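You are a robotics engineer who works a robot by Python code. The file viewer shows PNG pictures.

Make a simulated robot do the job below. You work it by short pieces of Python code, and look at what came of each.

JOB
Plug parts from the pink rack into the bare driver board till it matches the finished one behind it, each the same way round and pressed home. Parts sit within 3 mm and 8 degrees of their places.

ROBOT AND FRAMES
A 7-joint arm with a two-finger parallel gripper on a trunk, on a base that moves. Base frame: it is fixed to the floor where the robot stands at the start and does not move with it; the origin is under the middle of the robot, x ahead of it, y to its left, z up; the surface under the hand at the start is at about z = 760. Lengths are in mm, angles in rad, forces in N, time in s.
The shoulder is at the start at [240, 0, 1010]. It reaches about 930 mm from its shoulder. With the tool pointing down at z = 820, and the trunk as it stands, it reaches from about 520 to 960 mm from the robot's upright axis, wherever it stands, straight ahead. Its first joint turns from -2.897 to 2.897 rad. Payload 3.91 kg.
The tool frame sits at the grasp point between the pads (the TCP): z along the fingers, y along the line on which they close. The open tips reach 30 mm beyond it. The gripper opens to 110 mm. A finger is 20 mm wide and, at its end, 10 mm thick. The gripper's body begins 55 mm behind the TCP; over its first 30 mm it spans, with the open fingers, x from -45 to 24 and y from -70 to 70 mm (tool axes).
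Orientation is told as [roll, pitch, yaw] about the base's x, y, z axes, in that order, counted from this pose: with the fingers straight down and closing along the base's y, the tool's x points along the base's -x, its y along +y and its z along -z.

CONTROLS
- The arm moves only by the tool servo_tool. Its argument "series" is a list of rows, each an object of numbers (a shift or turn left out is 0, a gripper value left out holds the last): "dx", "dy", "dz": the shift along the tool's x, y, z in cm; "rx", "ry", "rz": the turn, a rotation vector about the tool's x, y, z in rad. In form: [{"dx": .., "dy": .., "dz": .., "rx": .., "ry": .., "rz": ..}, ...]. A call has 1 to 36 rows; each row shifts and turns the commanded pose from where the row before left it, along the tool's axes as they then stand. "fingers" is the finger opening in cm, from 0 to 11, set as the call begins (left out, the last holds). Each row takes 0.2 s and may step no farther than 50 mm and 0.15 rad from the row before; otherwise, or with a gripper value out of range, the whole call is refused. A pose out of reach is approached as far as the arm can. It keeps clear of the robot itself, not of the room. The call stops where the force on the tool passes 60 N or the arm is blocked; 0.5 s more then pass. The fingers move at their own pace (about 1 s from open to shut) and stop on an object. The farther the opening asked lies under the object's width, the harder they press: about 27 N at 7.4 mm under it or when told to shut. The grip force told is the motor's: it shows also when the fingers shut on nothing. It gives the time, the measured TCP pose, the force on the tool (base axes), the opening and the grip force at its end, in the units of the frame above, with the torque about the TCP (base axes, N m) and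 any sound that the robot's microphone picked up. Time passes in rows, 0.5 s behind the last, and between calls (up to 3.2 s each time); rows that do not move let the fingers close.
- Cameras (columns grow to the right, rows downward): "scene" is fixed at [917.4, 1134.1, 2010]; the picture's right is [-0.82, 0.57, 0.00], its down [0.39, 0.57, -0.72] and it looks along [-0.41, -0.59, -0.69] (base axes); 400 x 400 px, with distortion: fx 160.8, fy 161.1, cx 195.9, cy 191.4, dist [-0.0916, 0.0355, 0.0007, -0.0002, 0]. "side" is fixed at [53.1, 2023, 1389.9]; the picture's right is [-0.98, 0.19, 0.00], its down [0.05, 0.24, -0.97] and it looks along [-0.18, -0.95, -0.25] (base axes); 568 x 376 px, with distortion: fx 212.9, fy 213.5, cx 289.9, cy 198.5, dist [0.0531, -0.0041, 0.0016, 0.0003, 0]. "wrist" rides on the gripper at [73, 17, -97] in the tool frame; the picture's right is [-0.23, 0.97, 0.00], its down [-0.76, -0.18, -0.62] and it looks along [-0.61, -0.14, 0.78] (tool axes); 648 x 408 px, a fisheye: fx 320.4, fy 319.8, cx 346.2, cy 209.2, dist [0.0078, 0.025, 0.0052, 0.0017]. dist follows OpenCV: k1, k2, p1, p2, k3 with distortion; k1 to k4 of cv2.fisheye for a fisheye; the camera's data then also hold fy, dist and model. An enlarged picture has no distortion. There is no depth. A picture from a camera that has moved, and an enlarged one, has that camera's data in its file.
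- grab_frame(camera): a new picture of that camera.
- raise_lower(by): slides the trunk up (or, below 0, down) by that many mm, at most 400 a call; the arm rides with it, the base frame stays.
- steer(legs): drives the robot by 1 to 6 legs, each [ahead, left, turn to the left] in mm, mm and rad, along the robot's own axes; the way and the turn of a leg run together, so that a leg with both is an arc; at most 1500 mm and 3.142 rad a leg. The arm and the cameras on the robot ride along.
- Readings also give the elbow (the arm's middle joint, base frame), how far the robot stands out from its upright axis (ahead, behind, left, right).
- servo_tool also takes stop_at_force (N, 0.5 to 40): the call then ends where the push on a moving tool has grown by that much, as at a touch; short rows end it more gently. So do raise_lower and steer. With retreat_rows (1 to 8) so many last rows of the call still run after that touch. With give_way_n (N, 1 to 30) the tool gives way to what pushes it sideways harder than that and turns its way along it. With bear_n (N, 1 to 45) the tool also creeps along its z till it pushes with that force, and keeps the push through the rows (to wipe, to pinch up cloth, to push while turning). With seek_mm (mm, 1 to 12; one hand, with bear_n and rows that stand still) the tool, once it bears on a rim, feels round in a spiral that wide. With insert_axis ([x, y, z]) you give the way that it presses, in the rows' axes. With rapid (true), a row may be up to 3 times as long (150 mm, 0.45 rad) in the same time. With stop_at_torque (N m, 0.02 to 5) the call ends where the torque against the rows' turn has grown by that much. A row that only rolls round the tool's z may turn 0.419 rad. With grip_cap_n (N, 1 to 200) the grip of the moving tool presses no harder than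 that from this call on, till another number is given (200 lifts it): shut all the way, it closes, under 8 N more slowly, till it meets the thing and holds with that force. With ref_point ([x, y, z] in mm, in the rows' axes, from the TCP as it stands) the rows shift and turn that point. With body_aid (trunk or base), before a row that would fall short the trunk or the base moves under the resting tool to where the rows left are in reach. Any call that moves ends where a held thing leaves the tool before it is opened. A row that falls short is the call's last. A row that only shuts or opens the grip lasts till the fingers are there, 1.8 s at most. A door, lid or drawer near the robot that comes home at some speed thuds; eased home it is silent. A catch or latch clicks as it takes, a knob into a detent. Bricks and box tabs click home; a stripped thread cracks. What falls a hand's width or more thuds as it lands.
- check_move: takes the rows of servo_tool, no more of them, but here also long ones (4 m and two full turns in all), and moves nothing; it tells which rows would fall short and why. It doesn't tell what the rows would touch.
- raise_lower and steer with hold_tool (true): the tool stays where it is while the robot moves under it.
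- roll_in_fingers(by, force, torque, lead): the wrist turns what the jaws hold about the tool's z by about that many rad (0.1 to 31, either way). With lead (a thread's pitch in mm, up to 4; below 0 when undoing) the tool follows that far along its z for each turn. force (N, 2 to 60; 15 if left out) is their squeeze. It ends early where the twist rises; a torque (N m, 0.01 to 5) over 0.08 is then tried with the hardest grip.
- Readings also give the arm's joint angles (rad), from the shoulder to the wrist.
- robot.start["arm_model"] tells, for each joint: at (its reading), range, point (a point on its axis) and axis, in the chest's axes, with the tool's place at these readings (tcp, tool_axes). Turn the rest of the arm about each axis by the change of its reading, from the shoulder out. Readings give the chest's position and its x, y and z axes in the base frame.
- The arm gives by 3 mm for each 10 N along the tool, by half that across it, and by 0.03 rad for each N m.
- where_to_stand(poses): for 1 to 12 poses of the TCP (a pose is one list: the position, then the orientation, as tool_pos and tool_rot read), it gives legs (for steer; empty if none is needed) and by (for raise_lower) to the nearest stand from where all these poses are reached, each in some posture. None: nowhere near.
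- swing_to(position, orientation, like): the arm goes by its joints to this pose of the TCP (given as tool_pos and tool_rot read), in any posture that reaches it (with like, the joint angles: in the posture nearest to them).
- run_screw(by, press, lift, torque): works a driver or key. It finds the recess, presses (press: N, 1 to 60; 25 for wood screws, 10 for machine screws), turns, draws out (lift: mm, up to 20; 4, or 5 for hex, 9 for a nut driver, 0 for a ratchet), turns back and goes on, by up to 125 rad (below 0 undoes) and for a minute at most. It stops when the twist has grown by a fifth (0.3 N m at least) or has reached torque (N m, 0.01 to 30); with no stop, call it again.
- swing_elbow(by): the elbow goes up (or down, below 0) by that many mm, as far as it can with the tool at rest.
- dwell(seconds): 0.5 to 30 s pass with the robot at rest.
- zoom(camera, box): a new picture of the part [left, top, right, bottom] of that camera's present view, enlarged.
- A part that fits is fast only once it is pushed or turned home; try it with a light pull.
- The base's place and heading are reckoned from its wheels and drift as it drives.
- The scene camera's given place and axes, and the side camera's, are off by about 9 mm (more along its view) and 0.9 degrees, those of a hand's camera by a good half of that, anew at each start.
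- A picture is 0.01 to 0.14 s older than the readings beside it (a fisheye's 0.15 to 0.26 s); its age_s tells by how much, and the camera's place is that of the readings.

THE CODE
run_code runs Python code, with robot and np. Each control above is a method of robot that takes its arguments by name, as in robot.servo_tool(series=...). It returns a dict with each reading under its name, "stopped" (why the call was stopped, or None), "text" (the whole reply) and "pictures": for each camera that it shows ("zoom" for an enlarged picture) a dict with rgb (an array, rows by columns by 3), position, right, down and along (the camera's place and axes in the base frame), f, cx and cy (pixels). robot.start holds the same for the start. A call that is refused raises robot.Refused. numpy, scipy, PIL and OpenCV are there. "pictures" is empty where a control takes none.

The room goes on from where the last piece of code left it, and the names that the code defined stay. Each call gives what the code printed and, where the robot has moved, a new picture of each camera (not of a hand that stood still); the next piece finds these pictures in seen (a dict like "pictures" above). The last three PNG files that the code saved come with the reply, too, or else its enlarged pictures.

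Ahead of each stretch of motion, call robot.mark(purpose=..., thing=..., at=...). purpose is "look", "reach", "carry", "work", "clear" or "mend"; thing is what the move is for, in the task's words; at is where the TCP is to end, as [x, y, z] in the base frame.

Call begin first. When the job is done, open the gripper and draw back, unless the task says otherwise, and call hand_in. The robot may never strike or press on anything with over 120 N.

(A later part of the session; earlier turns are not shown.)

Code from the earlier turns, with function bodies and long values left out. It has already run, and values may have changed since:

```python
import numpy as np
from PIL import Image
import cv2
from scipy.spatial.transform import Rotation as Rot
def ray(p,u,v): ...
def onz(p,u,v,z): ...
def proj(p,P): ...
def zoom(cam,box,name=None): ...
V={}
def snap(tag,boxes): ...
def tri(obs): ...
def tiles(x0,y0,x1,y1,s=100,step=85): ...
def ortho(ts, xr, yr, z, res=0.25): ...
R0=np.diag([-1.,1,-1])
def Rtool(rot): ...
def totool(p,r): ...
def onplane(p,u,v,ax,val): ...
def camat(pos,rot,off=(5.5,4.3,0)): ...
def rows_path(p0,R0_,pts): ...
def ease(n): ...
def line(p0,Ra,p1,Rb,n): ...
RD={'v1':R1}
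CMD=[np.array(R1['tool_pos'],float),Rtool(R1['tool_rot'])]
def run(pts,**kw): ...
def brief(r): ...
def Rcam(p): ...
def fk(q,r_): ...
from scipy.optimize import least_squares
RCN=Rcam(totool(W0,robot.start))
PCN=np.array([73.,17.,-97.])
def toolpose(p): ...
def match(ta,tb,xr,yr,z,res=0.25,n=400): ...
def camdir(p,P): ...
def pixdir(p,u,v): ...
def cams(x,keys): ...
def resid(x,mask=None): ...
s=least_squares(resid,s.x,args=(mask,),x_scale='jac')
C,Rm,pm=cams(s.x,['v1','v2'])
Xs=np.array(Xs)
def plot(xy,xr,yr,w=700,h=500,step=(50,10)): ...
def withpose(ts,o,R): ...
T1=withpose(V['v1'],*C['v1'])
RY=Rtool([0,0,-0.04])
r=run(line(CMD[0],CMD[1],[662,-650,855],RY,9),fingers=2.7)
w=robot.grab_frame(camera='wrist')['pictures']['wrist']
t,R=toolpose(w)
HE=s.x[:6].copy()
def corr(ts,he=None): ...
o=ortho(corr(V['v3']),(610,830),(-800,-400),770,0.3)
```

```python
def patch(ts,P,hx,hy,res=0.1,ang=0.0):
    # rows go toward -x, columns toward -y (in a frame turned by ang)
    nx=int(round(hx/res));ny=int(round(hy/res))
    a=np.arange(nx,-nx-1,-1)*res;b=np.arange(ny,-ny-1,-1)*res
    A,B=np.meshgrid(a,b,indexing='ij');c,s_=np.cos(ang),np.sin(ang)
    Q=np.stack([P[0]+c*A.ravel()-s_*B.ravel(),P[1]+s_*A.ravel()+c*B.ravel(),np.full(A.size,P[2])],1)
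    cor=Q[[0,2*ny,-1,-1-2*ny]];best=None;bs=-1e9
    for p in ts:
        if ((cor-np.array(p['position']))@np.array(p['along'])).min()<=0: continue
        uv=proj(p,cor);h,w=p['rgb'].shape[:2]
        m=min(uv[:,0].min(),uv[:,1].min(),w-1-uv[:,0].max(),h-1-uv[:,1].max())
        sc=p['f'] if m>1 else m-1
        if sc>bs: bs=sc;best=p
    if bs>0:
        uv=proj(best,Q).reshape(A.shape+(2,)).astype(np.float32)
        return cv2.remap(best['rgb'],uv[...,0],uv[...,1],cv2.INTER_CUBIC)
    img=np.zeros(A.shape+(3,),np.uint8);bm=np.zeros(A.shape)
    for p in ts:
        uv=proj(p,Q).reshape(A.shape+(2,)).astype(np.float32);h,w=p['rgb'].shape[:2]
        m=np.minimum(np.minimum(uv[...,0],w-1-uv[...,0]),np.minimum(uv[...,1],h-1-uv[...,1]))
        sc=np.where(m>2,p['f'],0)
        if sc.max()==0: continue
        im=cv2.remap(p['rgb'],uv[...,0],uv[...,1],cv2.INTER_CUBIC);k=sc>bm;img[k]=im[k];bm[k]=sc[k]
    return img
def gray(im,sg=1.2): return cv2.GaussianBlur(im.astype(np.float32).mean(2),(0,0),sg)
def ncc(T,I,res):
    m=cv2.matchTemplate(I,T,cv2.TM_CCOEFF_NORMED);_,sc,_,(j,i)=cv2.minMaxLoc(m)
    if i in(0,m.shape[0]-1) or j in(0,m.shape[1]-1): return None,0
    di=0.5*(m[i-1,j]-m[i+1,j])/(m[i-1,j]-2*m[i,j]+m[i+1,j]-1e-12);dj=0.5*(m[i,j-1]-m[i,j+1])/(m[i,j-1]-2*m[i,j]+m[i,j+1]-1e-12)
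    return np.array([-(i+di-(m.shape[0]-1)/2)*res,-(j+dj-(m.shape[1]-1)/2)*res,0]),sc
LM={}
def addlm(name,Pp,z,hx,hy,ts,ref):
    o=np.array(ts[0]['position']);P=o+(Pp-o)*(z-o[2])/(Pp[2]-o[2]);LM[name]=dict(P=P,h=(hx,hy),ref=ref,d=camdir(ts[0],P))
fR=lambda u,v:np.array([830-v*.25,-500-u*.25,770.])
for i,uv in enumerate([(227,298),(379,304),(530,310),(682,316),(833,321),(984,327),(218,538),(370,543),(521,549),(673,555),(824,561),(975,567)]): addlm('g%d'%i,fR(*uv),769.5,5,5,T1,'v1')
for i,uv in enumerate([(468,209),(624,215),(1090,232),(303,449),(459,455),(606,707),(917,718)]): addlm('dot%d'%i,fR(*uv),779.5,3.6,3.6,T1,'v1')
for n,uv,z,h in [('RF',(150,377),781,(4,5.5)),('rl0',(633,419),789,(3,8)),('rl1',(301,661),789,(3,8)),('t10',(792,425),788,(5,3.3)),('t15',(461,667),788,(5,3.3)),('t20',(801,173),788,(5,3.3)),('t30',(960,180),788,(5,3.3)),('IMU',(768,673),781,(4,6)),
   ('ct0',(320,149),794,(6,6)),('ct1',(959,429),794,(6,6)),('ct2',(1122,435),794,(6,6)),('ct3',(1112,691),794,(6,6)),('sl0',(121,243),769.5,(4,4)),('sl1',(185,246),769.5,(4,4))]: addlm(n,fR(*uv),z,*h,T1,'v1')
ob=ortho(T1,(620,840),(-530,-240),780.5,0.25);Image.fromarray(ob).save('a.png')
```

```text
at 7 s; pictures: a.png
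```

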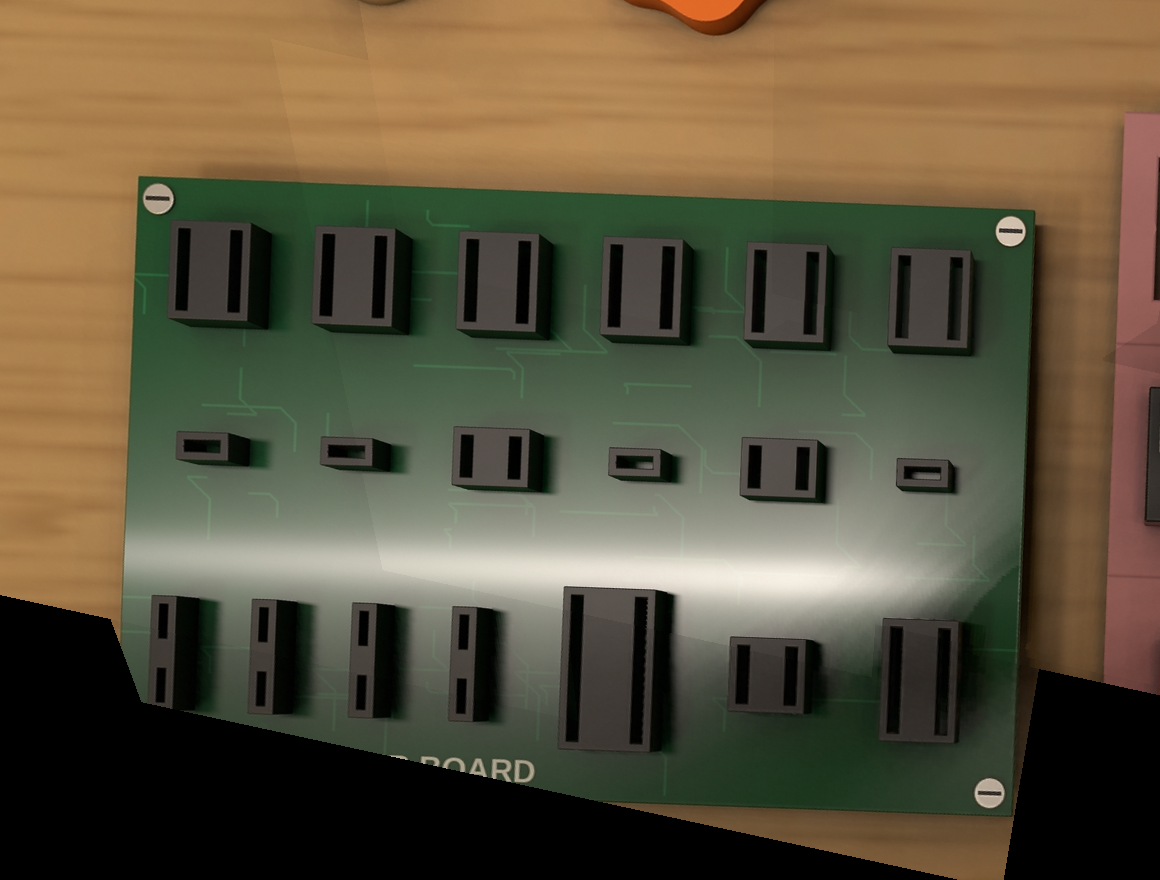

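```python
fB=lambda u,v:np.array([840-v*.25,-240-u*.25,780.5])
SK=dict(B1=((209,270),(11,9.3)),B2=((354,276),(11,9.3)),B3=((498,282),(11,9.3)),B4=((642,287),(11,9.3)),B5=((786,293),(11,9.3)),B6=((929,298),(11,9.3)),
 M1=((202,446),(3,6)),M2=((346,451),(3,6)),M3=((491,457),(6.5,8.5)),M4=((635,462),(3,6)),M5=((778,468),(6.5,8.5)),M6=((922,473),(3,6)),
 F1=((162,652),(12,2.8)),F2=((262,656),(13,2.8)),F3=((362,660),(13,2.8)),F4=((462,664),(13,2.8)),F5=((608,668),(19,10)),F6=((766,675),(8.5,9)),F7=((919,680),(14.5,8.5)))
for n,(uv,h) in SK.items(): addlm(n,fB(*uv),780.5,*h,T1,'v1')
for n,uv in dict(s0=(158,199),s1=(1010,231),s2=(989,793)).items(): addlm(n,fB(*uv),773,4.2,4.2,T1,'v1')
POSE={'v1':C['v1'],'v2':C['v2']}
t_=corr(V['v3']);POSE['v3']=(t_[0]['position'],Rcam(t_[0]))
def TS(k): return withpose(V[k],*POSE[k])
def observe(k,names=None,win=3.5,thr=0.75,res=0.1):
    ts=TS(k);ob={}
    for n in (names or LM):
        L=LM[n]
        if L['ref']==k: ob[n]=(L['d'],1.0);continue
        o,R=POSE[L['ref']];d=R@L['d'];P=o+d*(L['P'][2]-o[2])/d[2]
        if 'T' not in L or abs(L['Tz']-P[2])>0.3:
            L['T']=gray(patch(TS(L['ref']),P,*L['h'],res));L['Tz']=P[2]
        I=patch(ts,L['P'],L['h'][0]+win,L['h'][1]+win,res)
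        if (I.sum(2)==0).mean()>0.4: continue
        dl,sc=ncc(L['T'],gray(I),res)
        if sc>thr: ob[n]=(camdir(ts[0],L['P']+dl),sc)
    return ob
OB={k:observe(k,win=5) for k in POSE}
for k in OB: print(k,{n:round(v[1],2) for n,v in OB[k].items()} if k!='v1' else '')
FO=[(pixdir(V['v2f'][0],322,184),(1,-1,110,'a')),(pixdir(V['v2f'][0],448,413),(-1,-1,110,'a')),(pixdir(V['v2f'][1],853-648,229),(1,1,110,'a')),(pixdir(V['v2f'][1],857-648,526),(-1,1,110,'a')),
    (pixdir(V['v3f'][0],331,208),(1,-1,27,'b')),(pixdir(V['v3f'][0],420,452),(-1,-1,27,'b')),(pixdir(V['v3f'][1],851-648,190),(1,1,27,'b'))]
from scipy.sparse import lil_matrix
def BA(keys,sp=0.4,sr=0.0012,verbose=True):
    global HE,FP
    names=[n for n in LM if sum(n in OB[k] for k in keys)>=2]
    TP={k:toolpose(V[k][0]) for k in keys}
    nk=len(keys);base=9+6*nk
    obs=[(i,j,OB[k][n][0]) for i,k in enumerate(keys) for j,n in enumerate(names) if n in OB[k]]
    I=np.array([o[0] for o in obs]);J=np.array([o[1] for o in obs]);D=np.array([o[2] for o in obs])
    U=np.cross(D,[0,1,0]);U/=np.linalg.norm(U,axis=1)[:,None];Wv=np.cross(D,U)
    gi=[j for j,n in enumerate(names) if n[0]=='g' or n[:2]=='sl'];si=[j for j,n in enumerate(names) if n in SK]
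    def unpack(x):
        Rm=RCN@Rot.from_rotvec(x[:3]).as_matrix();pm=PCN+x[3:6];os=[];Rs=[]
        for i,k in enumerate(keys):
            t,R=TP[k];e=x[9+6*i:15+6*i];R=Rot.from_rotvec(e[:3]).as_matrix()@R;os.append(t+e[3:]+R@pm);Rs.append(R@Rm)
        return Rm,pm,np.array(os),np.array(Rs),x[base:].reshape(-1,3)
    def f(x):
        Rm,pm,os,Rs,X=unpack(x);c=np.einsum('nji,nj->ni',Rs[I],X[J]-os[I]);c/=np.linalg.norm(c,axis=1)[:,None]
        e=np.stack([(c*U).sum(1),(c*Wv).sum(1)],1)/0.0003
        e=e/np.sqrt(np.sqrt(1+(e**2).sum(1,keepdims=True)/4))
        out=[e.ravel()]
        for d,(sx,sy,op,tg) in FO:
            P=np.array([sx*x[6],sy*(op/2+x[7]+(x[8] if tg!='a' else 0)),30.]);out.append(np.cross(Rm@d,P-pm)/0.1)
        out+=[x[:3]/0.012,x[3:6]/6,[(x[6]-10)/0.5,x[7]/0.5,x[8]/0.2]]
        for i in range(nk): out+=[x[9+6*i:12+6*i]/sr,x[12+6*i:15+6*i]/sp]
        out+=[(X[gi,2]-X[gi,2].mean())/0.1,(X[si,2]-X[si,2].mean())/0.1]
        return np.concatenate(out)
    x0=np.concatenate([HE,[10,0,0],np.zeros(6*nk),np.concatenate([LM[n]['P'] for n in names])])
    s=least_squares(f,x0,x_scale='jac',method='lm')
    Rm,pm,os,Rs,X=unpack(s.x);HE=s.x[:6].copy();FP=s.x[6:9].copy()
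    for i,k in enumerate(keys): POSE[k]=(os[i],Rs[i])
    for j,n in enumerate(names): LM[n]['P']=X[j]
    zs=X[si,2].mean();zg=X[gi,2].mean()
    for n in LM:
        if n not in names:
            o,R=POSE[LM[n]['ref']];d=R@LM[n]['d'];z=zs if n in SK else zg if n[0]=='g' else LM[n]['P'][2];LM[n]['P']=o+d*(z-o[2])/d[2]
    if verbose:
        r=f(s.x);e=np.linalg.norm(r[:2*len(obs)].reshape(-1,2),axis=1)
        sd=np.sqrt(np.diag(np.linalg.inv(s.jac.T@s.jac)))
        print('HE',s.x[:9].round(4),'sd',sd[:9].round(4));print('res',np.percentile(e,[50,90]).round(2),[(keys[I[a]],names[J[a]],round(e[a],1)) for a in np.where(e>2.5)[0]])
        print('fing',r[2*len(obs):2*len(obs)+3*len(FO)].round(1))
        for i,k in enumerate(keys): print(k,s.x[9+6*i:12+6*i].round(4),s.x[12+6*i:15+6*i].round(2))
        print('z rack',zg.round(2),'z socket',zs.round(2),'sd',sd[base+3*gi[0]:base+3*gi[0]+3].round(2))
    return names
names=BA(['v1','v2','v3'])
OB={k:observe(k,win=2) for k in POSE}
names=BA(['v1','v2','v3'])
for n in names: print(n,LM[n]['P'].round(2),[k for k in OB if n in OB[k]])
```

```text
v1 
v2 {'g0': 0.77, 'g2': 0.86, 'g3': 0.97, 'g4': 0.94, 'g5': 0.97, 'g9': 0.98, 'g10': 0.97, 'dot0': 0.99, 'dot1': 1.0, 'dot2': 1.0, 'dot3': 0.99, 'dot4': 0.99, 'rl0': 0.99, 't10': 0.99, 't20': 0.99, 't30': 0.99, 'ct0': 0.96, 'ct1': 0.99, 'sl0': 0.98, 'sl1': 0.99}
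v3 {'g0': 0.92, 'g3': 0.97, 'g6': 0.95, 'g7': 0.91, 'g9': 0.96, 'g11': 0.92, 'dot3': 0.98, 'dot4': 0.98, 'dot5': 0.99, 'dot6': 0.99, 'RF': 0.99, 'rl1': 0.98, 't15': 0.99, 't20': 0.99, 'IMU': 0.98, 'ct0': 0.92, 'ct2': 0.96, 'ct3': 0.98, 'sl0': 0.98, 'sl1': 0.99, 'B4': 0.98, 'B5': 0.98, 'B6': 0.96, 'M4': 0.78, 'M5': 0.97, 'F6': 0.97, 'F7': 0.97, 's1': 0.89, 's2': 0.94}
HE [ 4.7000e-03  7.9000e-03 -2.5000e-03  5.7950e+00  3.3241e+00 -2.2783e+00
  9.7420e+00  4.5780e-01  1.8480e-01] sd [0.0017 0.0014 0.0008 0.4077 0.2602 0.605  0.0624 0.2423 0.175 ]
res [0.26 0.46] []
fing [ 0.3  2.1  1.4  0.  -1.1 -0.6 -0.2 -2.1  0.5  0.8  4.9 -0.8 -1.1  0.7
 -0.4  0.9 -3.7 -0.4 -0.1 -1.  -0.1]
v1 [ 0.0009 -0.0005 -0.0009] [-0.37  1.03 -0.25]
v2 [-0.0007  0.001  -0.0002] [-0.14 -0.17  0.15]
v3 [ 0.0015 -0.0006  0.0001] [ 0.51 -0.85  0.1 ]
z rack 771.54 z socket 781.73 sd [0.52 0.33 0.83]
HE [ 4.7000e-03  7.9000e-03 -2.5000e-03  5.7921e+00  3.3267e+00 -2.2796e+00
  9.7419e+00  4.5790e-01  1.8470e-01] sd [0.0017 0.0014 0.0008 0.4076 0.2602 0.605  0.0624 0.2423 0.175 ]
res [0.27 0.45] []
fing [ 0.3  2.1  1.4 -0.  -1.1 -0.6 -0.2 -2.1  0.5  0.8  4.9 -0.8 -1.1  0.7
 -0.4  0.9 -3.7 -0.4 -0.1 -1.  -0.1]
v1 [ 0.0009 -0.0005 -0.0009] [-0.37  1.02 -0.26]
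v2 [-0.0007  0.001  -0.0002] [-0.14 -0.17  0.16]
v3 [ 0.0015 -0.0006  0.0001] [ 0.51 -0.85  0.1 ]
z rack 771.55 z socket 781.75 sd [0.52 0.33 0.83]
g0 [ 754.66 -556.1   771.55] ['v1', 'v2', 'v3']
g2 [ 751.38 -631.68  771.54] ['v1', 'v2']
g3 [ 749.75 -669.64  771.55] ['v1', 'v2', 'v3']
g4 [ 748.33 -707.37  771.55] ['v1', 'v2']
g5 [ 746.71 -745.11  771.54] ['v1', 'v2']
g6 [ 694.8  -553.54  771.55] ['v1', 'v3']
g7 [ 693.41 -591.43  771.57] ['v1', 'v3']
g9 [ 690.03 -667.1   771.54] ['v1', 'v2', 'v3']
g10 [ 688.37 -704.79  771.55] ['v1', 'v2']
g11 [ 686.78 -742.5   771.56] ['v1', 'v3']
dot0 [ 773.55 -613.61  781.52] ['v1', 'v2']
dot1 [ 772.03 -651.55  781.24] ['v1', 'v2']
dot2 [ 767.52 -764.9   781.07] ['v1', 'v2']
dot3 [ 715.53 -573.31  781.5 ] ['v1', 'v2', 'v3']
dot4 [ 713.91 -611.1   781.5 ] ['v1', 'v2', 'v3']
dot5 [ 652.66 -646.49  781.44] ['v1', 'v3']
dot6 [ 649.65 -721.9   781.46] ['v1', 'v3']
RF [ 732.58 -536.18  784.35] ['v1', 'v3']
rl0 [ 720.78 -649.29  791.84] ['v1', 'v2']
rl1 [ 664.28 -570.97  792.08] ['v1', 'v3']
t10 [ 719.37 -687.16  790.9 ] ['v1', 'v2']
t15 [ 662.67 -608.81  790.95] ['v1', 'v3']
t20 [ 778.87 -689.67  790.86] ['v1', 'v2', 'v3']
t30 [ 777.1  -727.32  790.65] ['v1', 'v2']
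IMU [ 660.79 -684.3   784.5 ] ['v1', 'v3']
ct0 [ 783.54 -575.59  794.63] ['v1', 'v2', 'v3']
ct1 [ 717.66 -724.12  794.76] ['v1', 'v2']
ct2 [ 716.1  -762.14  794.86] ['v1', 'v3']
ct3 [ 656.48 -759.58  794.72] ['v1', 'v3']
sl0 [ 768.5  -529.76  771.54] ['v1', 'v2', 'v3']
sl1 [ 767.7  -545.73  771.54] ['v1', 'v2', 'v3']
B4 [ 768.12 -400.16  781.75] ['v1', 'v3']
B5 [ 766.44 -436.05  781.74] ['v1', 'v3']
B6 [ 765.05 -471.73  781.74] ['v1', 'v3']
M4 [ 724.44 -398.26  781.71] ['v1', 'v3']
M5 [ 722.78 -433.87  781.75] ['v1', 'v3']
F6 [ 671.17 -430.65  781.78] ['v1', 'v3']
F7 [ 669.73 -468.79  781.78] ['v1', 'v3']
s1 [ 784.27 -491.39  774.21] ['v1', 'v3']
s2 [ 640.92 -485.43  774.34] ['v1', 'v3']
at 7 s; pictures: none, as the robot has not moved
```

```python
def frames(verbose=True):
    global RK,BD
    G=np.array([LM['g%d'%i]['P'][:2] for i in range(12)])
    def f(x):
        c,s_=np.cos(x[2]),np.sin(x[2]);out=[]
        for i in range(12):
            a=x[3]*(0.5 if i<6 else -0.5);b=x[4]*(2.5-i%6);out+=list(np.array([x[0]+c*a-s_*b,x[1]+s_*a+c*b])-G[i])
        return out
    s=least_squares(f,[720,-650,-.04,60,38]);RK=dict(o=s.x[:2],a=s.x[2],px=s.x[3],py=s.x[4],z=np.mean([LM['g%d'%i]['P'][2] for i in range(12)]))
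    if verbose: print('rack',s.x.round(4),np.abs(s.fun).max().round(2))
def cell(row,col):  # row 0 back, col 0 left
    a=RK['px']*(1-row);b=RK['py']*(3-col);c,s_=np.cos(RK['a']),np.sin(RK['a'])
    return np.array([RK['o'][0]+c*a-s_*b,RK['o'][1]+s_*a+c*b,RK['z']])
frames()
def inrack(P,row,col):
    d=P-cell(row,col);return (Rot.from_euler('z',-RK['a']).as_matrix()@d)
for n,rc in dict(dot0=(0,2),dot1=(0,3),dot2=(0,6),dot3=(1,1),dot4=(1,2),dot5=(2,3),dot6=(2,5),RF=(1,0),rl0=(1,3),rl1=(2,1),t10=(1,4),t15=(2,2),t20=(0,4),t30=(0,5),IMU=(2,4),ct0=(0,1),ct1=(1,5),ct2=(1,6),ct3=(2,6),sl0=(0,0),sl1=(0,0)).items(): print(n,inrack(LM[n]['P'],*rc).round(2))
def grid(im,res,step=5):
    im=im.copy();h,w=im.shape[:2];ci,cj=h//2,w//2;k=int(round(step/res))
    for i in range(ci%k,h,k): im[i,::4]=(0,255,255) if i==ci else (255,255,255)
    for j in range(cj%k,w,k): im[::4,j]=(0,255,255) if j==cj else (255,255,255)
    return im
def bright(im,g=0.7): return (255*(im/255.)**g).astype(np.uint8)
ims=[]
for k,rc,dz in [('v3',(2,3),9.2),('v1',(1,1),9.2),('v1',(1,0),11),('v3',(2,4),11),('v3',(2,2),19.3),('v3',(2,1),20.3),('v1',(0,1),23),('v1',(0,0),0)]:
    ims.append(grid(bright(patch(TS(k),cell(*rc)+[0,0,dz],21,17,0.1,RK['a'])),0.1))
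Image.fromarray(np.vstack([np.hstack(ims[:4]),np.hstack(ims[4:])])).save('a.png')
w0,w1=withpose(V['v3w'],*POSE['v3'])
for uv in [(371,283),(287,5)]: print('skirting foot',onz(w0,*uv,0).round(1))
for z in (80,100,120):
    print(z,[onz(w0,*uv,z).round(1) for uv in [(316,297),(218,0),(338,291),(247,0)]])
print('bench corner',onz(w1,795-648,460,RK['z']-10).round(1),onz(w1,933-648,645,RK['z']-10).round(1))
```

```text
rack [ 7.207483e+02 -6.493685e+02 -4.250000e-02  5.984530e+01  3.783330e+01] 0.15
dot0 [-8.62  0.14  9.97]
dot1 [-8.52  0.    9.69]
dot2 [-8.21  0.07  9.52]
dot3 [-8.45  0.1   9.95]
dot4 [-8.46  0.11  9.95]
dot5 [-8.31 -0.02  9.89]
dot6 [-8.1   0.18  9.91]
RF [ 7.01  0.09 12.8 ]
rl0 [ 0.03  0.08 20.29]
rl1 [ 0.09  0.26 20.53]
t10 [2.300e-01 1.000e-02 1.935e+01]
t15 [ 0.09  0.22 19.4 ]
t20 [-0.07  0.04 19.31]
t30 [-0.23  0.18 19.1 ]
IMU [ 1.43  0.38 12.95]
ct0 [-0.24  0.71 23.08]
ct1 [ 0.09  0.86 23.21]
ct2 [ 0.15  0.63 23.31]
ct3 [ 0.32  0.65 23.17]
sl0 [-1.722e+01  8.030e+00 -1.000e-02]
sl1 [-1.734e+01 -7.960e+00 -1.000e-02]
skirting foot [ 557.9 -813.7    0. ]
skirting foot [ 426.7 -807.2    0. ]
80 [array([ 557.8, -832.4,   80. ]), array([ 428.9, -826.5,   80. ]), array([ 558.6, -818.6,   80. ]), array([ 432.9, -811.7,   80. ])]
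100 [array([ 558.5, -827.8,  100. ]), array([ 432.5, -821.9,  100. ]), array([ 559.3, -814.2,  100. ]), array([ 436.4, -807.5,  100. ])]
120 [array([ 559.1, -823.1,  120. ]), array([ 436.1, -817.4,  120. ]), array([ 559.9, -809.9,  120. ]), array([ 439.9, -803.3,  120. ])]
bench corner [ 574.9 -813.2  761.6] [ 674.2 -823.   761.6]
at 7 s; pictures: a.png
```

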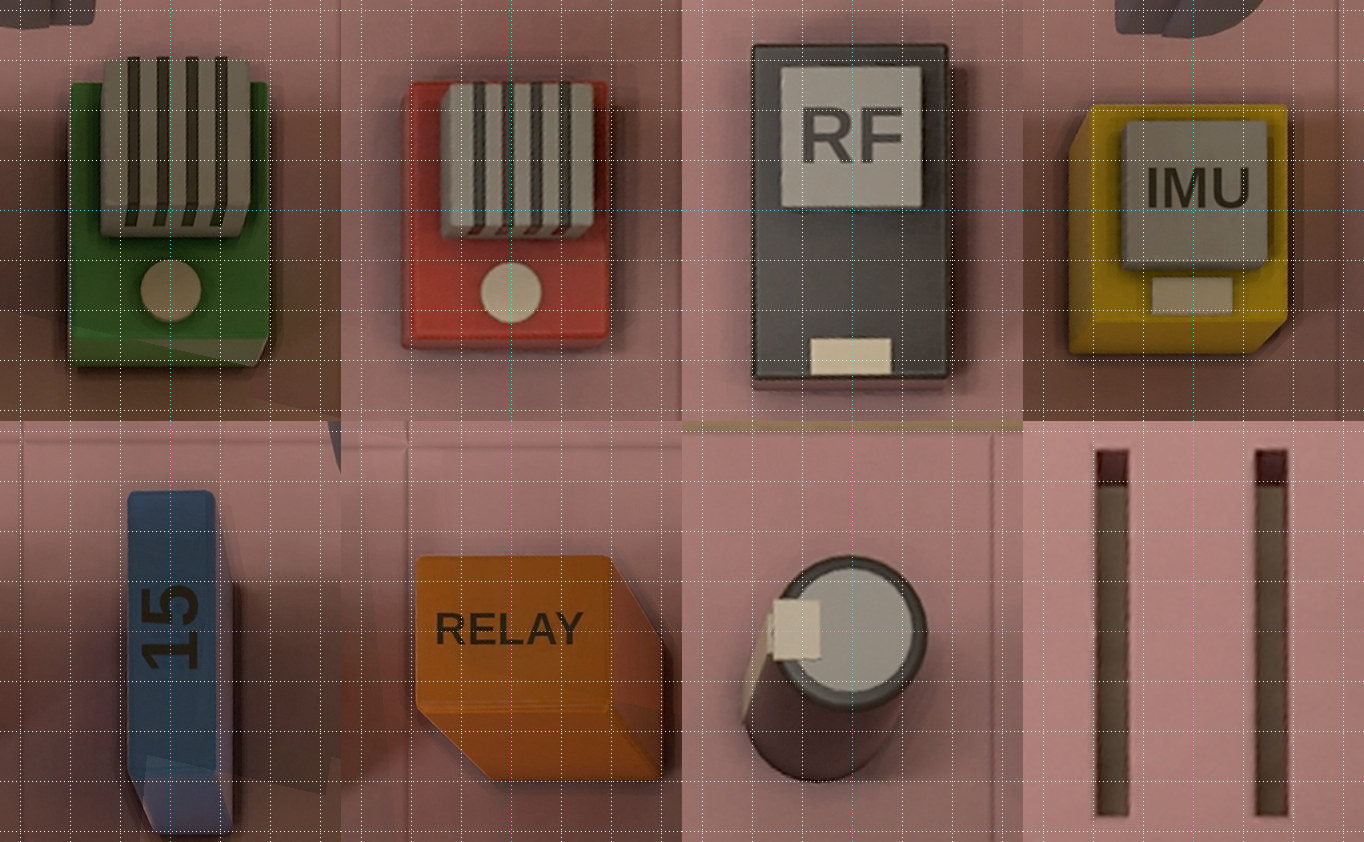

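```python
def tool_of(k):
    o,Rc=POSE[k];R=Rc@(RCN@Rot.from_rotvec(HE[:3]).as_matrix()).T;return o-R@(PCN+HE[3:6]),R
def eul(R): return Rot.from_matrix(R@R0).as_euler('xyz')
def cam_of(t,R): return t+R@(PCN+HE[3:6]),R@RCN@Rot.from_rotvec(HE[:3]).as_matrix()
def localize(k,names=None,win=2.5,verbose=True,sp=0.7,sr=0.0015):
    t0,R0_=toolpose(V[k][0]);POSE[k]=cam_of(t0,R0_)
    for it in range(2):
        ob=observe(k,names,win=win if it==0 else 1.2,thr=0.85)
        ns=list(ob)
        if len(ns)<2: print('few landmarks',ns);OB[k]=ob;return tool_of(k)
        X=np.array([LM[n]['P'] for n in ns]);D=np.array([ob[n][0] for n in ns])
        U=np.cross(D,[0,1,0]);U/=np.linalg.norm(U,axis=1)[:,None];Wv=np.cross(D,U)
        def f(x):
            o,Rc=cam_of(t0+x[3:],Rot.from_rotvec(x[:3]).as_matrix()@R0_);c=(X-o)@Rc
            e=np.stack([(c*U).sum(1),(c*Wv).sum(1)],1)/0.08
            e=e/np.sqrt(1+(e**2).sum(1,keepdims=True)/6)
            return np.concatenate([e.ravel(),x[:3]/sr,x[3:]/sp])
        s=least_squares(f,np.zeros(6) if it==0 else s.x,x_scale=[.001]*3+[.3]*3)
        if it==0:
            # start again from a plain fit, to avoid a false minimum
            g=lambda x:np.concatenate([(lambda c:np.stack([(c*U).sum(1),(c*Wv).sum(1)],1).ravel()/0.1)((X-cam_of(t0+x[3:],Rot.from_rotvec(x[:3]).as_matrix()@R0_)[0])@cam_of(t0+x[3:],Rot.from_rotvec(x[:3]).as_matrix()@R0_)[1]),x[:3]/sr,x[3:]/sp])
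            s2=least_squares(f,least_squares(g,np.zeros(6),loss='soft_l1',x_scale=[.001]*3+[.3]*3).x,x_scale=[.001]*3+[.3]*3)
            if s2.cost<s.cost: s=s2
        POSE[k]=cam_of(t0+s.x[3:],Rot.from_rotvec(s.x[:3]).as_matrix()@R0_)
    e=np.linalg.norm(s.fun[:-6].reshape(-1,2),axis=1);OB[k]={n:ob[n] for n,ee in zip(ns,e) if ee<2.1}
    t,R=tool_of(k)
    if verbose: print(k,'tool',t.round(2),eul(R).round(4),'corr',s.x[3:].round(2),s.x[:3].round(4),'n',len(ns),'res',np.median(e).round(2),'bad',[n for n,ee in zip(ns,e) if ee>=2.1],'sd',np.sqrt(np.diag(np.linalg.inv(s.jac.T@s.jac)))[3:].round(2))
    return t,R
def setcmd(t,R): CMD[0]=np.array(t,float);CMD[1]=R
RY=Rtool([0,0,RK['a']])
setcmd(*tool_of('v3'));print(CMD[0],eul(CMD[1]))
tg=cell(2,3)+[0,0,32.2];print(tg)
mid=np.array([tg[0],tg[1],tg[2]+25])
pts=line(CMD[0],CMD[1],mid,RY,2)+[(mid+[0,0,-14],RY),(mid+[0,0,-22],RY),(tg,RY)]
robot.mark(purpose='reach',thing='green driver in the pink rack',at=tg.tolist())
r=run(pts);brief(r);RD['v4']=r
V['v4']=tiles(60,20,648,290,s=110,step=100)
GONE=set()
t,R=localize('v4');print('err',inrack(t,2,3).round(2))
z=zoom('wrist',[270,100,420,250],'a.png')
```

```text
[ 664.63305045 -651.41130737  856.2338079 ] [ 0.00392969 -0.00283507 -0.04374153]
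[ 660.95709676 -646.82363631  803.75026761]
{'clock': 8.5, 'stopped': None, 'tool_pos': [658.5, -645.2, 802.7], 'tool_rot': [0.002, 0.001, -0.045], 'wrist_force': [-0.9, 0.4, -0.2], 'ft_torque': [-0.01, 0.03, 0.01], 'opening': 26.5, 'grip_force': 0.0, 'joint angles': [-0.358, 1.726, 1.665, 2.121, 1.487, 1.412, 1.438]}
v4 tool [ 659.52 -645.8   807.23] [ 0.0021 -0.0013 -0.0444] corr [ 0.47 -1.54  2.03] [-0.0003 -0.0007 -0.0005] n 14 res 0.52 bad [] sd [0.05 0.04 0.05]
err [-1.48  0.96 35.68]
at 9 s; pictures: scene, wrist, side, a.png
```

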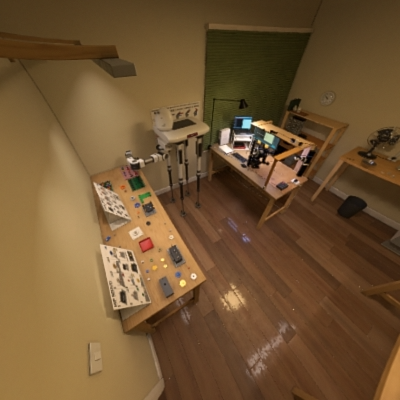

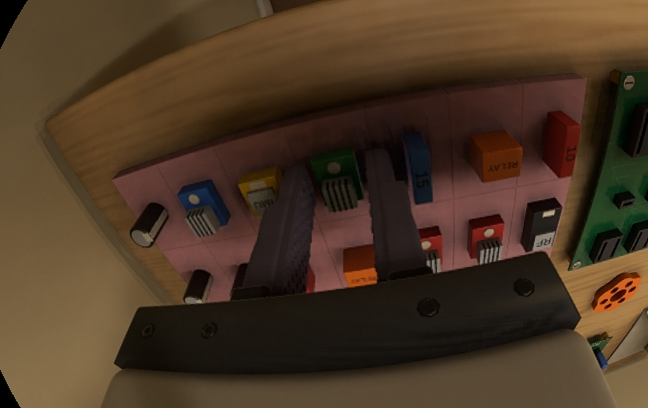

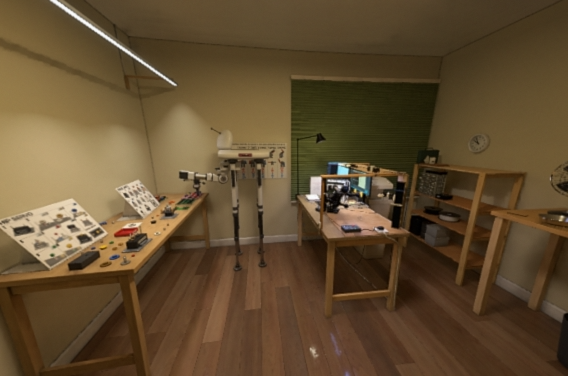

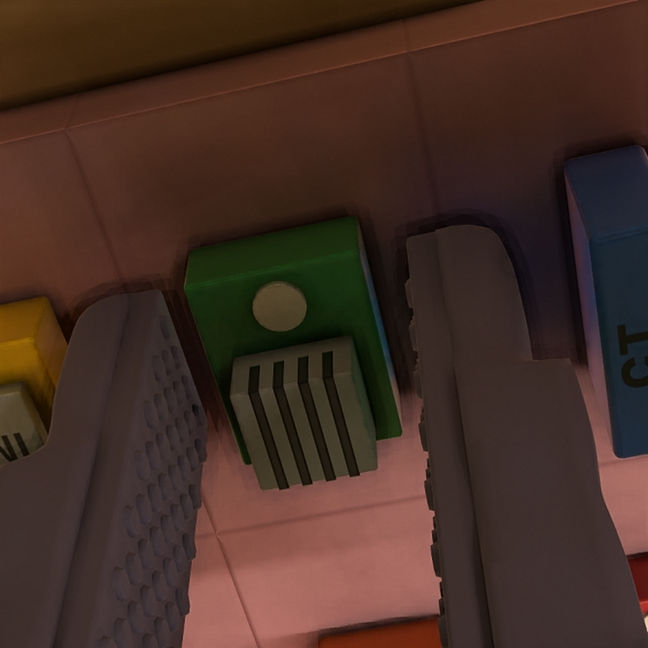

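```python
print([p['age_s'] for p in V['v4']][:3],V['v4'][0]['position'],V['v4'][-1]['position'])
V['v4b']=tiles(60,20,648,290,s=110,step=100)
print([p['age_s'] for p in V['v4b']][:3],V['v4b'][0]['position'])
t,R=localize('v4b');print('err',inrack(t,2,3).round(2))
g=robot.grab_frame(camera='wrist');print(g['text'],g.keys())
```

```text
[0.204, 0.204, 0.204] [ 586.8 -624.3  902.2] [ 586.8 -624.3  902.2]
[0.204, 0.204, 0.204] [ 586.8 -624.3  902.2]
v4b tool [ 659.52 -645.81  807.23] [ 0.0021 -0.0012 -0.0443] corr [ 0.47 -1.54  2.03] [-0.0003 -0.0006 -0.0004] n 14 res 0.59 bad [] sd [0.05 0.04 0.05]
err [-1.48  0.95 35.68]
taken dict_keys(['stopped', 'text', 'taken', 'pictures'])
at 9 s; pictures: 131_zoom.png, 132_zoom.png, 133_zoom.png
```

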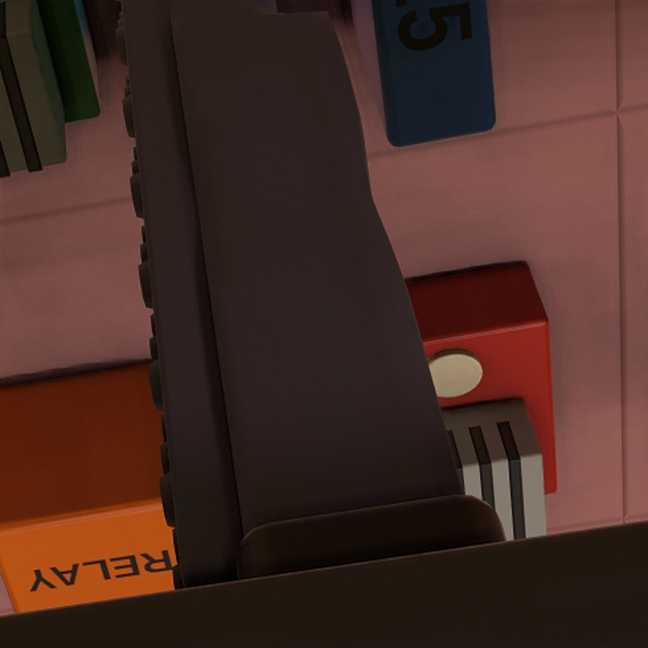

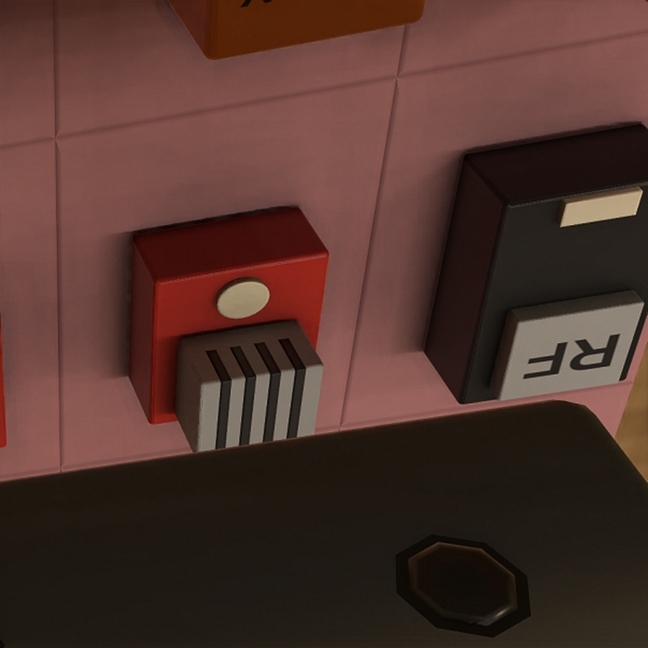

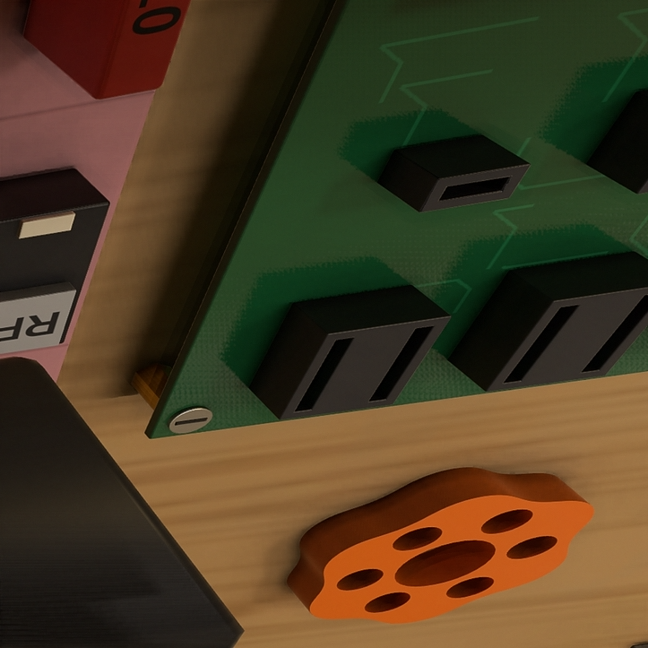

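```python
r=robot.dwell(seconds=0.5);brief(r)
V['v4c']=tiles(60,20,648,290,s=110,step=100)
print([p['age_s'] for p in V['v4c']][:3],V['v4c'][0]['position'])
t,R=localize('v4c');print('err',inrack(t,2,3).round(2))
print(fk(r['joint angles'],r)[0].round(1))
Image.fromarray(np.zeros((8,8,3),np.uint8)).save('a.png')
```

```text
{'clock': 9.0, 'stopped': None, 'tool_pos': [658.4, -645.1, 802.9], 'tool_rot': [0.002, 0.001, -0.045], 'wrist_force': [-0.4, 0.5, -0.6], 'ft_torque': [0.01, 0.02, 0.01], 'opening': 26.5, 'grip_force': 0.0, 'joint angles': [-0.358, 1.726, 1.665, 2.121, 1.485, 1.414, 1.438]}
[0.214, 0.214, 0.214] [ 586.7 -624.2  902.5]
v4c tool [ 659.33 -645.87  805.01] [ 0.0014 -0.0016 -0.0447] corr [ 0.38 -1.68 -0.5 ] [-0.0009 -0.001  -0.0006] n 14 res 0.57 bad [] sd [0.05 0.04 0.05]
err [-1.67  0.89 33.46]
[ 659.  -644.7  801.7]
at 9 s; pictures: scene, wrist, side, a.png
```

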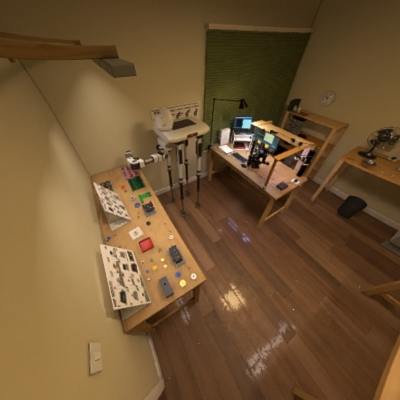

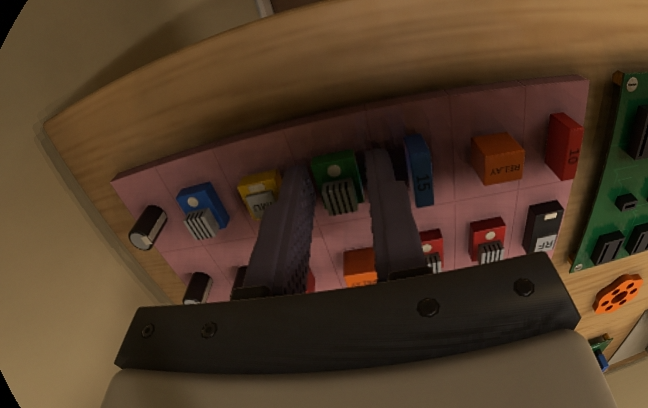

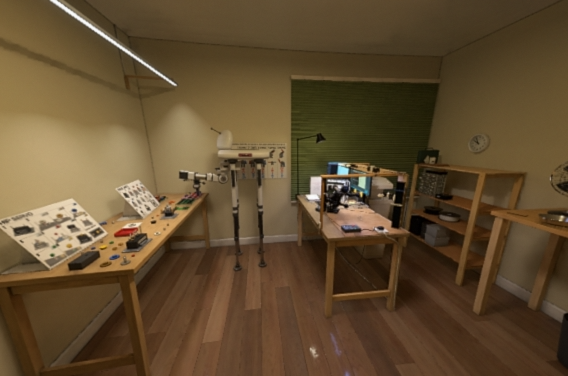

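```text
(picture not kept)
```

```python
V['v4cf']=[zoom('wrist',[270,145,340,215]),zoom('wrist',[345,135,415,205])]
SP={'v1':1.5,'v2':3,'v3':3,'v4':3}
import scipy.sparse as sps
def BA(keys,sp=0.6,sr=0.0012,verbose=True,scale=None):
    global HE,FP
    names=[n for n in LM if sum(n in OB[k] for k in keys)>=2]
    TP={k:toolpose(V[k][0]) for k in keys}
    nk=len(keys);base=9+6*nk
    obs=[(i,j,OB[k][n][0]) for i,k in enumerate(keys) for j,n in enumerate(names) if n in OB[k]]
    I=np.array([o[0] for o in obs]);J=np.array([o[1] for o in obs]);D=np.array([o[2] for o in obs])
    U=np.cross(D,[0,1,0]);U/=np.linalg.norm(U,axis=1)[:,None];Wv=np.cross(D,U)
    gi=[j for j,n in enumerate(names) if n[0]=='g' or n[:2]=='sl'];si=[j for j,n in enumerate(names) if n in SK]
    T0=np.array([TP[k][0] for k in keys]);RR=np.array([TP[k][1] for k in keys]);SPs=np.array([SP.get(k,sp) for k in keys]);SRs=np.array([sr*(2 if k in SP else 1) for k in keys])
    def unpack(x):
        Rm=RCN@Rot.from_rotvec(x[:3]).as_matrix();pm=PCN+x[3:6];e=x[9:base].reshape(-1,6)
        R=Rot.from_rotvec(e[:,:3]).as_matrix()@RR
        return Rm,pm,T0+e[:,3:]+R@pm,R@Rm,x[base:].reshape(-1,3)
    def f(x):
        Rm,pm,os,Rs,X=unpack(x);c=np.einsum('nji,nj->ni',Rs[I],X[J]-os[I])
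        e=np.stack([(c*U).sum(1),(c*Wv).sum(1)],1)/0.07
        e=e/np.sqrt(np.sqrt(1+(e**2).sum(1,keepdims=True)/4))
        out=[e.ravel()]
        for d,(sx,sy,op,tg) in FO:
            P=np.array([sx*x[6],sy*(op/2+x[7]+(x[8] if tg!='a' else 0)),30.]);out.append(np.cross(Rm@d,P-pm)/(0.1 if sx>0 else 0.35))
        out+=[x[:3]/0.012,x[3:6]/6,[(x[6]-10)/0.3,x[7]/0.5,x[8]/0.2]]
        e=x[9:base].reshape(-1,6);out+=[(e[:,:3]/SRs[:,None]).ravel(),(e[:,3:]/SPs[:,None]).ravel()]
        out+=[(X[gi,2]-X[gi,2].mean())/0.1,(X[si,2]-X[si,2].mean())/0.1]
        if scale: out.append([(np.linalg.norm(X[names.index('g0')]-X[names.index('g5')])-190)/scale])
        return np.concatenate(out)
    x0=np.concatenate([HE,[10,0,0],np.zeros(6*nk),np.concatenate([LM[n]['P'] for n in names])])
    for i,k in enumerate(keys):
        t,R=tool_of(k);x0[9+6*i:12+6*i]=Rot.from_matrix(R@TP[k][1].T).as_rotvec();x0[12+6*i:15+6*i]=t-TP[k][0]
    s=least_squares(f,x0,x_scale='jac',method='lm')
    Rm,pm,os,Rs,X=unpack(s.x);HE=s.x[:6].copy();FP=s.x[6:9].copy()
    for i,k in enumerate(keys): POSE[k]=(os[i],Rs[i])
    for j,n in enumerate(names): LM[n]['P']=X[j].copy()
    zs=X[si,2].mean();zg=X[gi,2].mean()
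    for n in LM:
        if n not in names:
            o,R=POSE[LM[n]['ref']];d=R@LM[n]['d'];z=zs if n in SK else zg if n[0]=='g' else zs-7.5 if n=='s0' else LM[n]['P'][2];LM[n]['P']=o+d*(z-o[2])/d[2]
    if verbose:
        r=f(s.x);e=np.linalg.norm(r[:2*len(obs)].reshape(-1,2),axis=1)
        sd=np.sqrt(np.diag(np.linalg.inv(s.jac.T@s.jac)))
        print('HE',s.x[:9].round(4),'sd',sd[:9].round(4));print('res',np.percentile(e,[50,90]).round(2),[(keys[I[a]],names[J[a]],round(e[a],1)) for a in np.where(e>2.5)[0]])
        print('fing',r[2*len(obs):2*len(obs)+3*len(FO)].round(1))
        for i,k in enumerate(keys): print(k,s.x[9+6*i:12+6*i].round(4),s.x[12+6*i:15+6*i].round(2))
        print('z rack',zg.round(2),'z socket',zs.round(2),'sd',sd[base+3*gi[0]:base+3*gi[0]+3].round(2))
    frames(verbose)
    return names
np.set_printoptions(suppress=True,linewidth=200)
KEYS=['v1','v2','v3','v4c']
BA(KEYS);t,R=tool_of('v4c');print(inrack(t,2,3).round(2),eul(R).round(4))
BA(KEYS,scale=0.3);t,R=tool_of('v4c');print(inrack(t,2,3).round(2),eul(R).round(4))
def draw(p,segs,col=(0,255,255),g=0.6):
    im=bright(p['rgb'],g).copy()
    for a,b in segs:
        uv=proj(p,[a,b]);cv2.line(im,tuple(np.round(uv[0]*16).astype(int)),tuple(np.round(uv[1]*16).astype(int)),col,1,cv2.LINE_AA,4)
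    return im
def boxsegs(c,R,hx,hy,z0,z1):
    P=[[np.array(c)+R@np.array([sx*hx,sy*hy,z]) for sx,sy in((1,1),(1,-1),(-1,-1),(-1,1))] for z in(z0,z1)]
    return [(P[k][i],P[k][(i+1)%4]) for k in(0,1) for i in range(4)]+[(P[0][i],P[1][i]) for i in range(4)]
Rz=lambda a:Rot.from_euler('z',a).as_matrix()
z=withpose([zoom('wrist',[280,120,400,240])],*POSE['v4c'])[0]
sg=boxsegs(cell(2,3),Rz(RK['a']),13,10,0,9)
for sy in(-1,1): sg+=boxsegs(t+R@np.array([0,sy*18.5,0]),R,10,5,5,30)
Image.fromarray(cv2.resize(draw(z,sg),None,fx=1.5,fy=1.5)).save('a.png')
```

```text
HE [ 0.0023  0.0047  0.001   6.2042  3.8493 -2.4083  9.793   0.5782  0.1359] sd [0.0016 0.0016 0.0011 0.4301 0.2706 0.6188 0.1205 0.2444 0.1746]
res [0.29 0.57] []
fing [ 0.4  0.3  0.4 -0.2 -0.8 -0.7  0.2 -0.   0.1  0.1  1.9 -0.4 -0.4  0.2 -0.2  0.2 -1.3 -0.2 -0.  -0.4 -0. ]
v1 [ 0.0003 -0.0018 -0.0005] [-1.22  1.98 -0.49]
v2 [-0.0006  0.0019  0.0002] [-0.57 -0.14  0.15]
v3 [0.0024 0.0005 0.0005] [0.25 0.49 0.47]
v4c [-0.0001 -0.0002 -0.0002] [ 0.21 -0.33  0.05]
z rack 772.99 z socket 783.24 sd [1.08 0.63 1.23]
rack [ 719.8391 -648.1243   -0.0469   59.6568   37.7083] 0.14
[-1.12  0.76 32.57] [ 0.0021 -0.0008 -0.0443]
HE [ 0.0021  0.0046  0.001   6.2117  3.8761 -2.393   9.793   0.5772  0.1366] sd [0.0016 0.0016 0.0011 0.4298 0.2693 0.6185 0.1205 0.2444 0.1746]
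res [0.29 0.57] []
fing [ 0.3  0.3  0.4 -0.2 -0.8 -0.7  0.2 -0.   0.1  0.1  1.9 -0.4 -0.4  0.2 -0.2  0.2 -1.2 -0.2 -0.  -0.4 -0. ]
v1 [ 0.0002 -0.0018 -0.0005] [-0.8   2.55  0.65]
v2 [-0.0007  0.0018  0.0003] [0.63 0.9  1.21]
v3 [0.0024 0.0005 0.0004] [0.16 0.33 0.58]
v4c [-0.0001 -0.0002 -0.0003] [ 0.1  -0.46 -0.18]
z rack 771.89 z socket 782.2 sd [0.72 0.58 0.86]
rack [ 720.6403 -648.4463   -0.047    60.0478   37.9588] 0.14
[-1.66  0.91 33.45] [ 0.0021 -0.0008 -0.0444]
at 9 s; pictures: a.png
```

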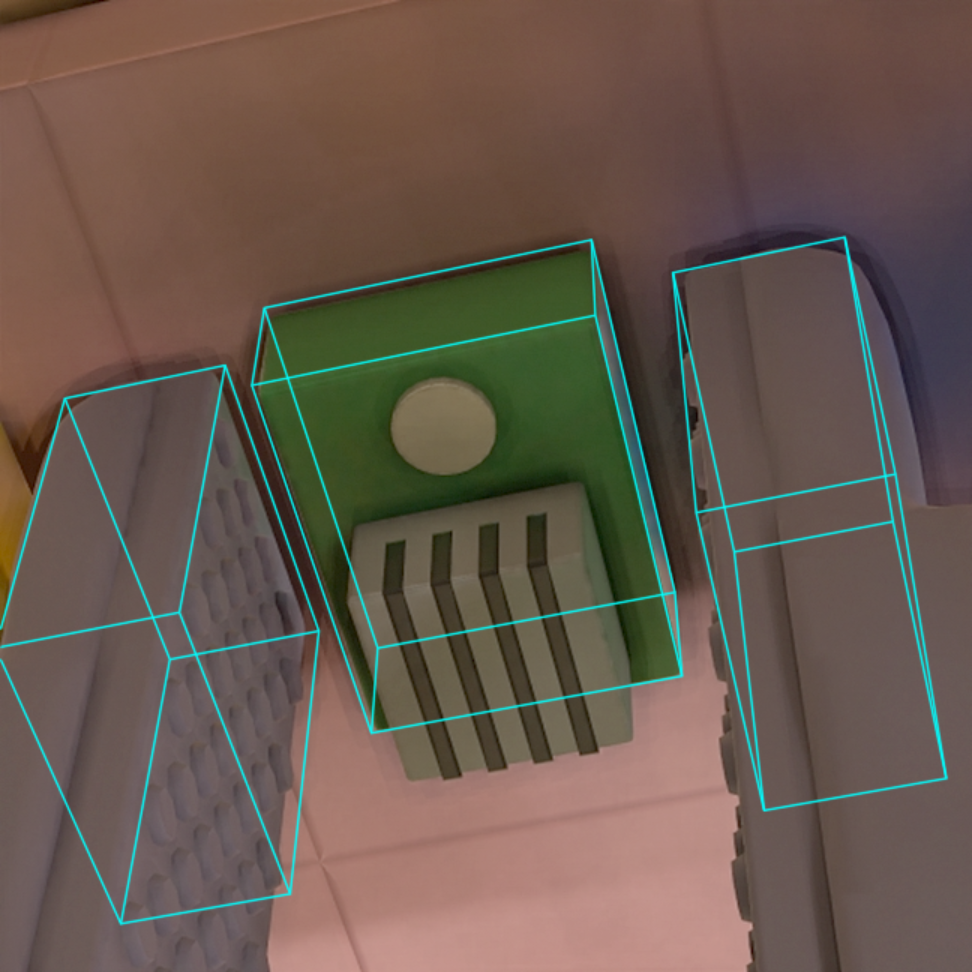

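```python
RY=Rtool([0,0,RK['a']])
setcmd(*tool_of('v4c'))
tg=cell(2,3)+[0,0,31.7]
r=run([(tg,RY)]*4,fingers=1.0);brief(r);print(r['text'])
def view(k,box=(60,20,648,290),s=135,step=120):
    V[k]=tiles(*box,s=s,step=step)
view('v5');t,R=localize('v5');print('err',inrack(t,2,3).round(2))
z=withpose([zoom('wrist',[280,120,400,240])],*POSE['v5'])[0]
sg=boxsegs(cell(2,3),Rz(RK['a']),13,10,0,9)
Image.fromarray(cv2.resize(draw(z,sg),None,fx=1.5,fy=1.5)).save('a.png')
```

```text
{'clock': 9.9, 'stopped': None, 'tool_pos': [660.3, -646.8, 801.1], 'tool_rot': [-0.006, 0.005, -0.043], 'wrist_force': [1.0, 0.7, 1.2], 'ft_torque': [-0.01, -0.01, 0.01], 'opening': 19.0, 'grip_force': 24.2, 'joint angles': [-0.36, 1.719, 1.667, 2.114, 1.487, 1.407, 1.447]}
clock: 9.9
tool_pos: [660.3, -646.8, 801.1]
tool_rot: [-0.006, 0.005, -0.043]
wrist_force: [1.0, 0.7, 1.2]
mean force: [0.11, 0.12, 0.5]
ft_torque: [-0.01, -0.01, 0.01]
opening: 19.0
grip_force: 24.2
joint angles: [-0.36, 1.719, 1.667, 2.114, 1.487, 1.407, 1.447]
elbow: [685.6, -291.6, 1058.0]
joints allow a turn about the tool's z of: [1.571, -4.538]
trunk travel left (down, up): [-525.0, 157.0]
robot x, y, heading: [98.7, -381.8, 0.008]
stands out: [649.0, 340.0, 340.0, 340.0]
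chest position: [240.9, -382.3, 1009.1]
chest axes: [[1.0, 0.0031, 0.0], [-0.0031, 1.0, 0.0], [0.0, 0.0, 1.0]]
v5 tool [ 660.99 -645.54  803.63] [-0.0053  0.0039 -0.0445] corr [-0.07  0.46 -0.13] [-0.0011 -0.0003 -0.0003] n 12 res 0.37 bad [] sd [0.04 0.05 0.05]
err [ 0.32  0.1  31.75]
at 10 s; pictures: scene, wrist, side, a.png
```

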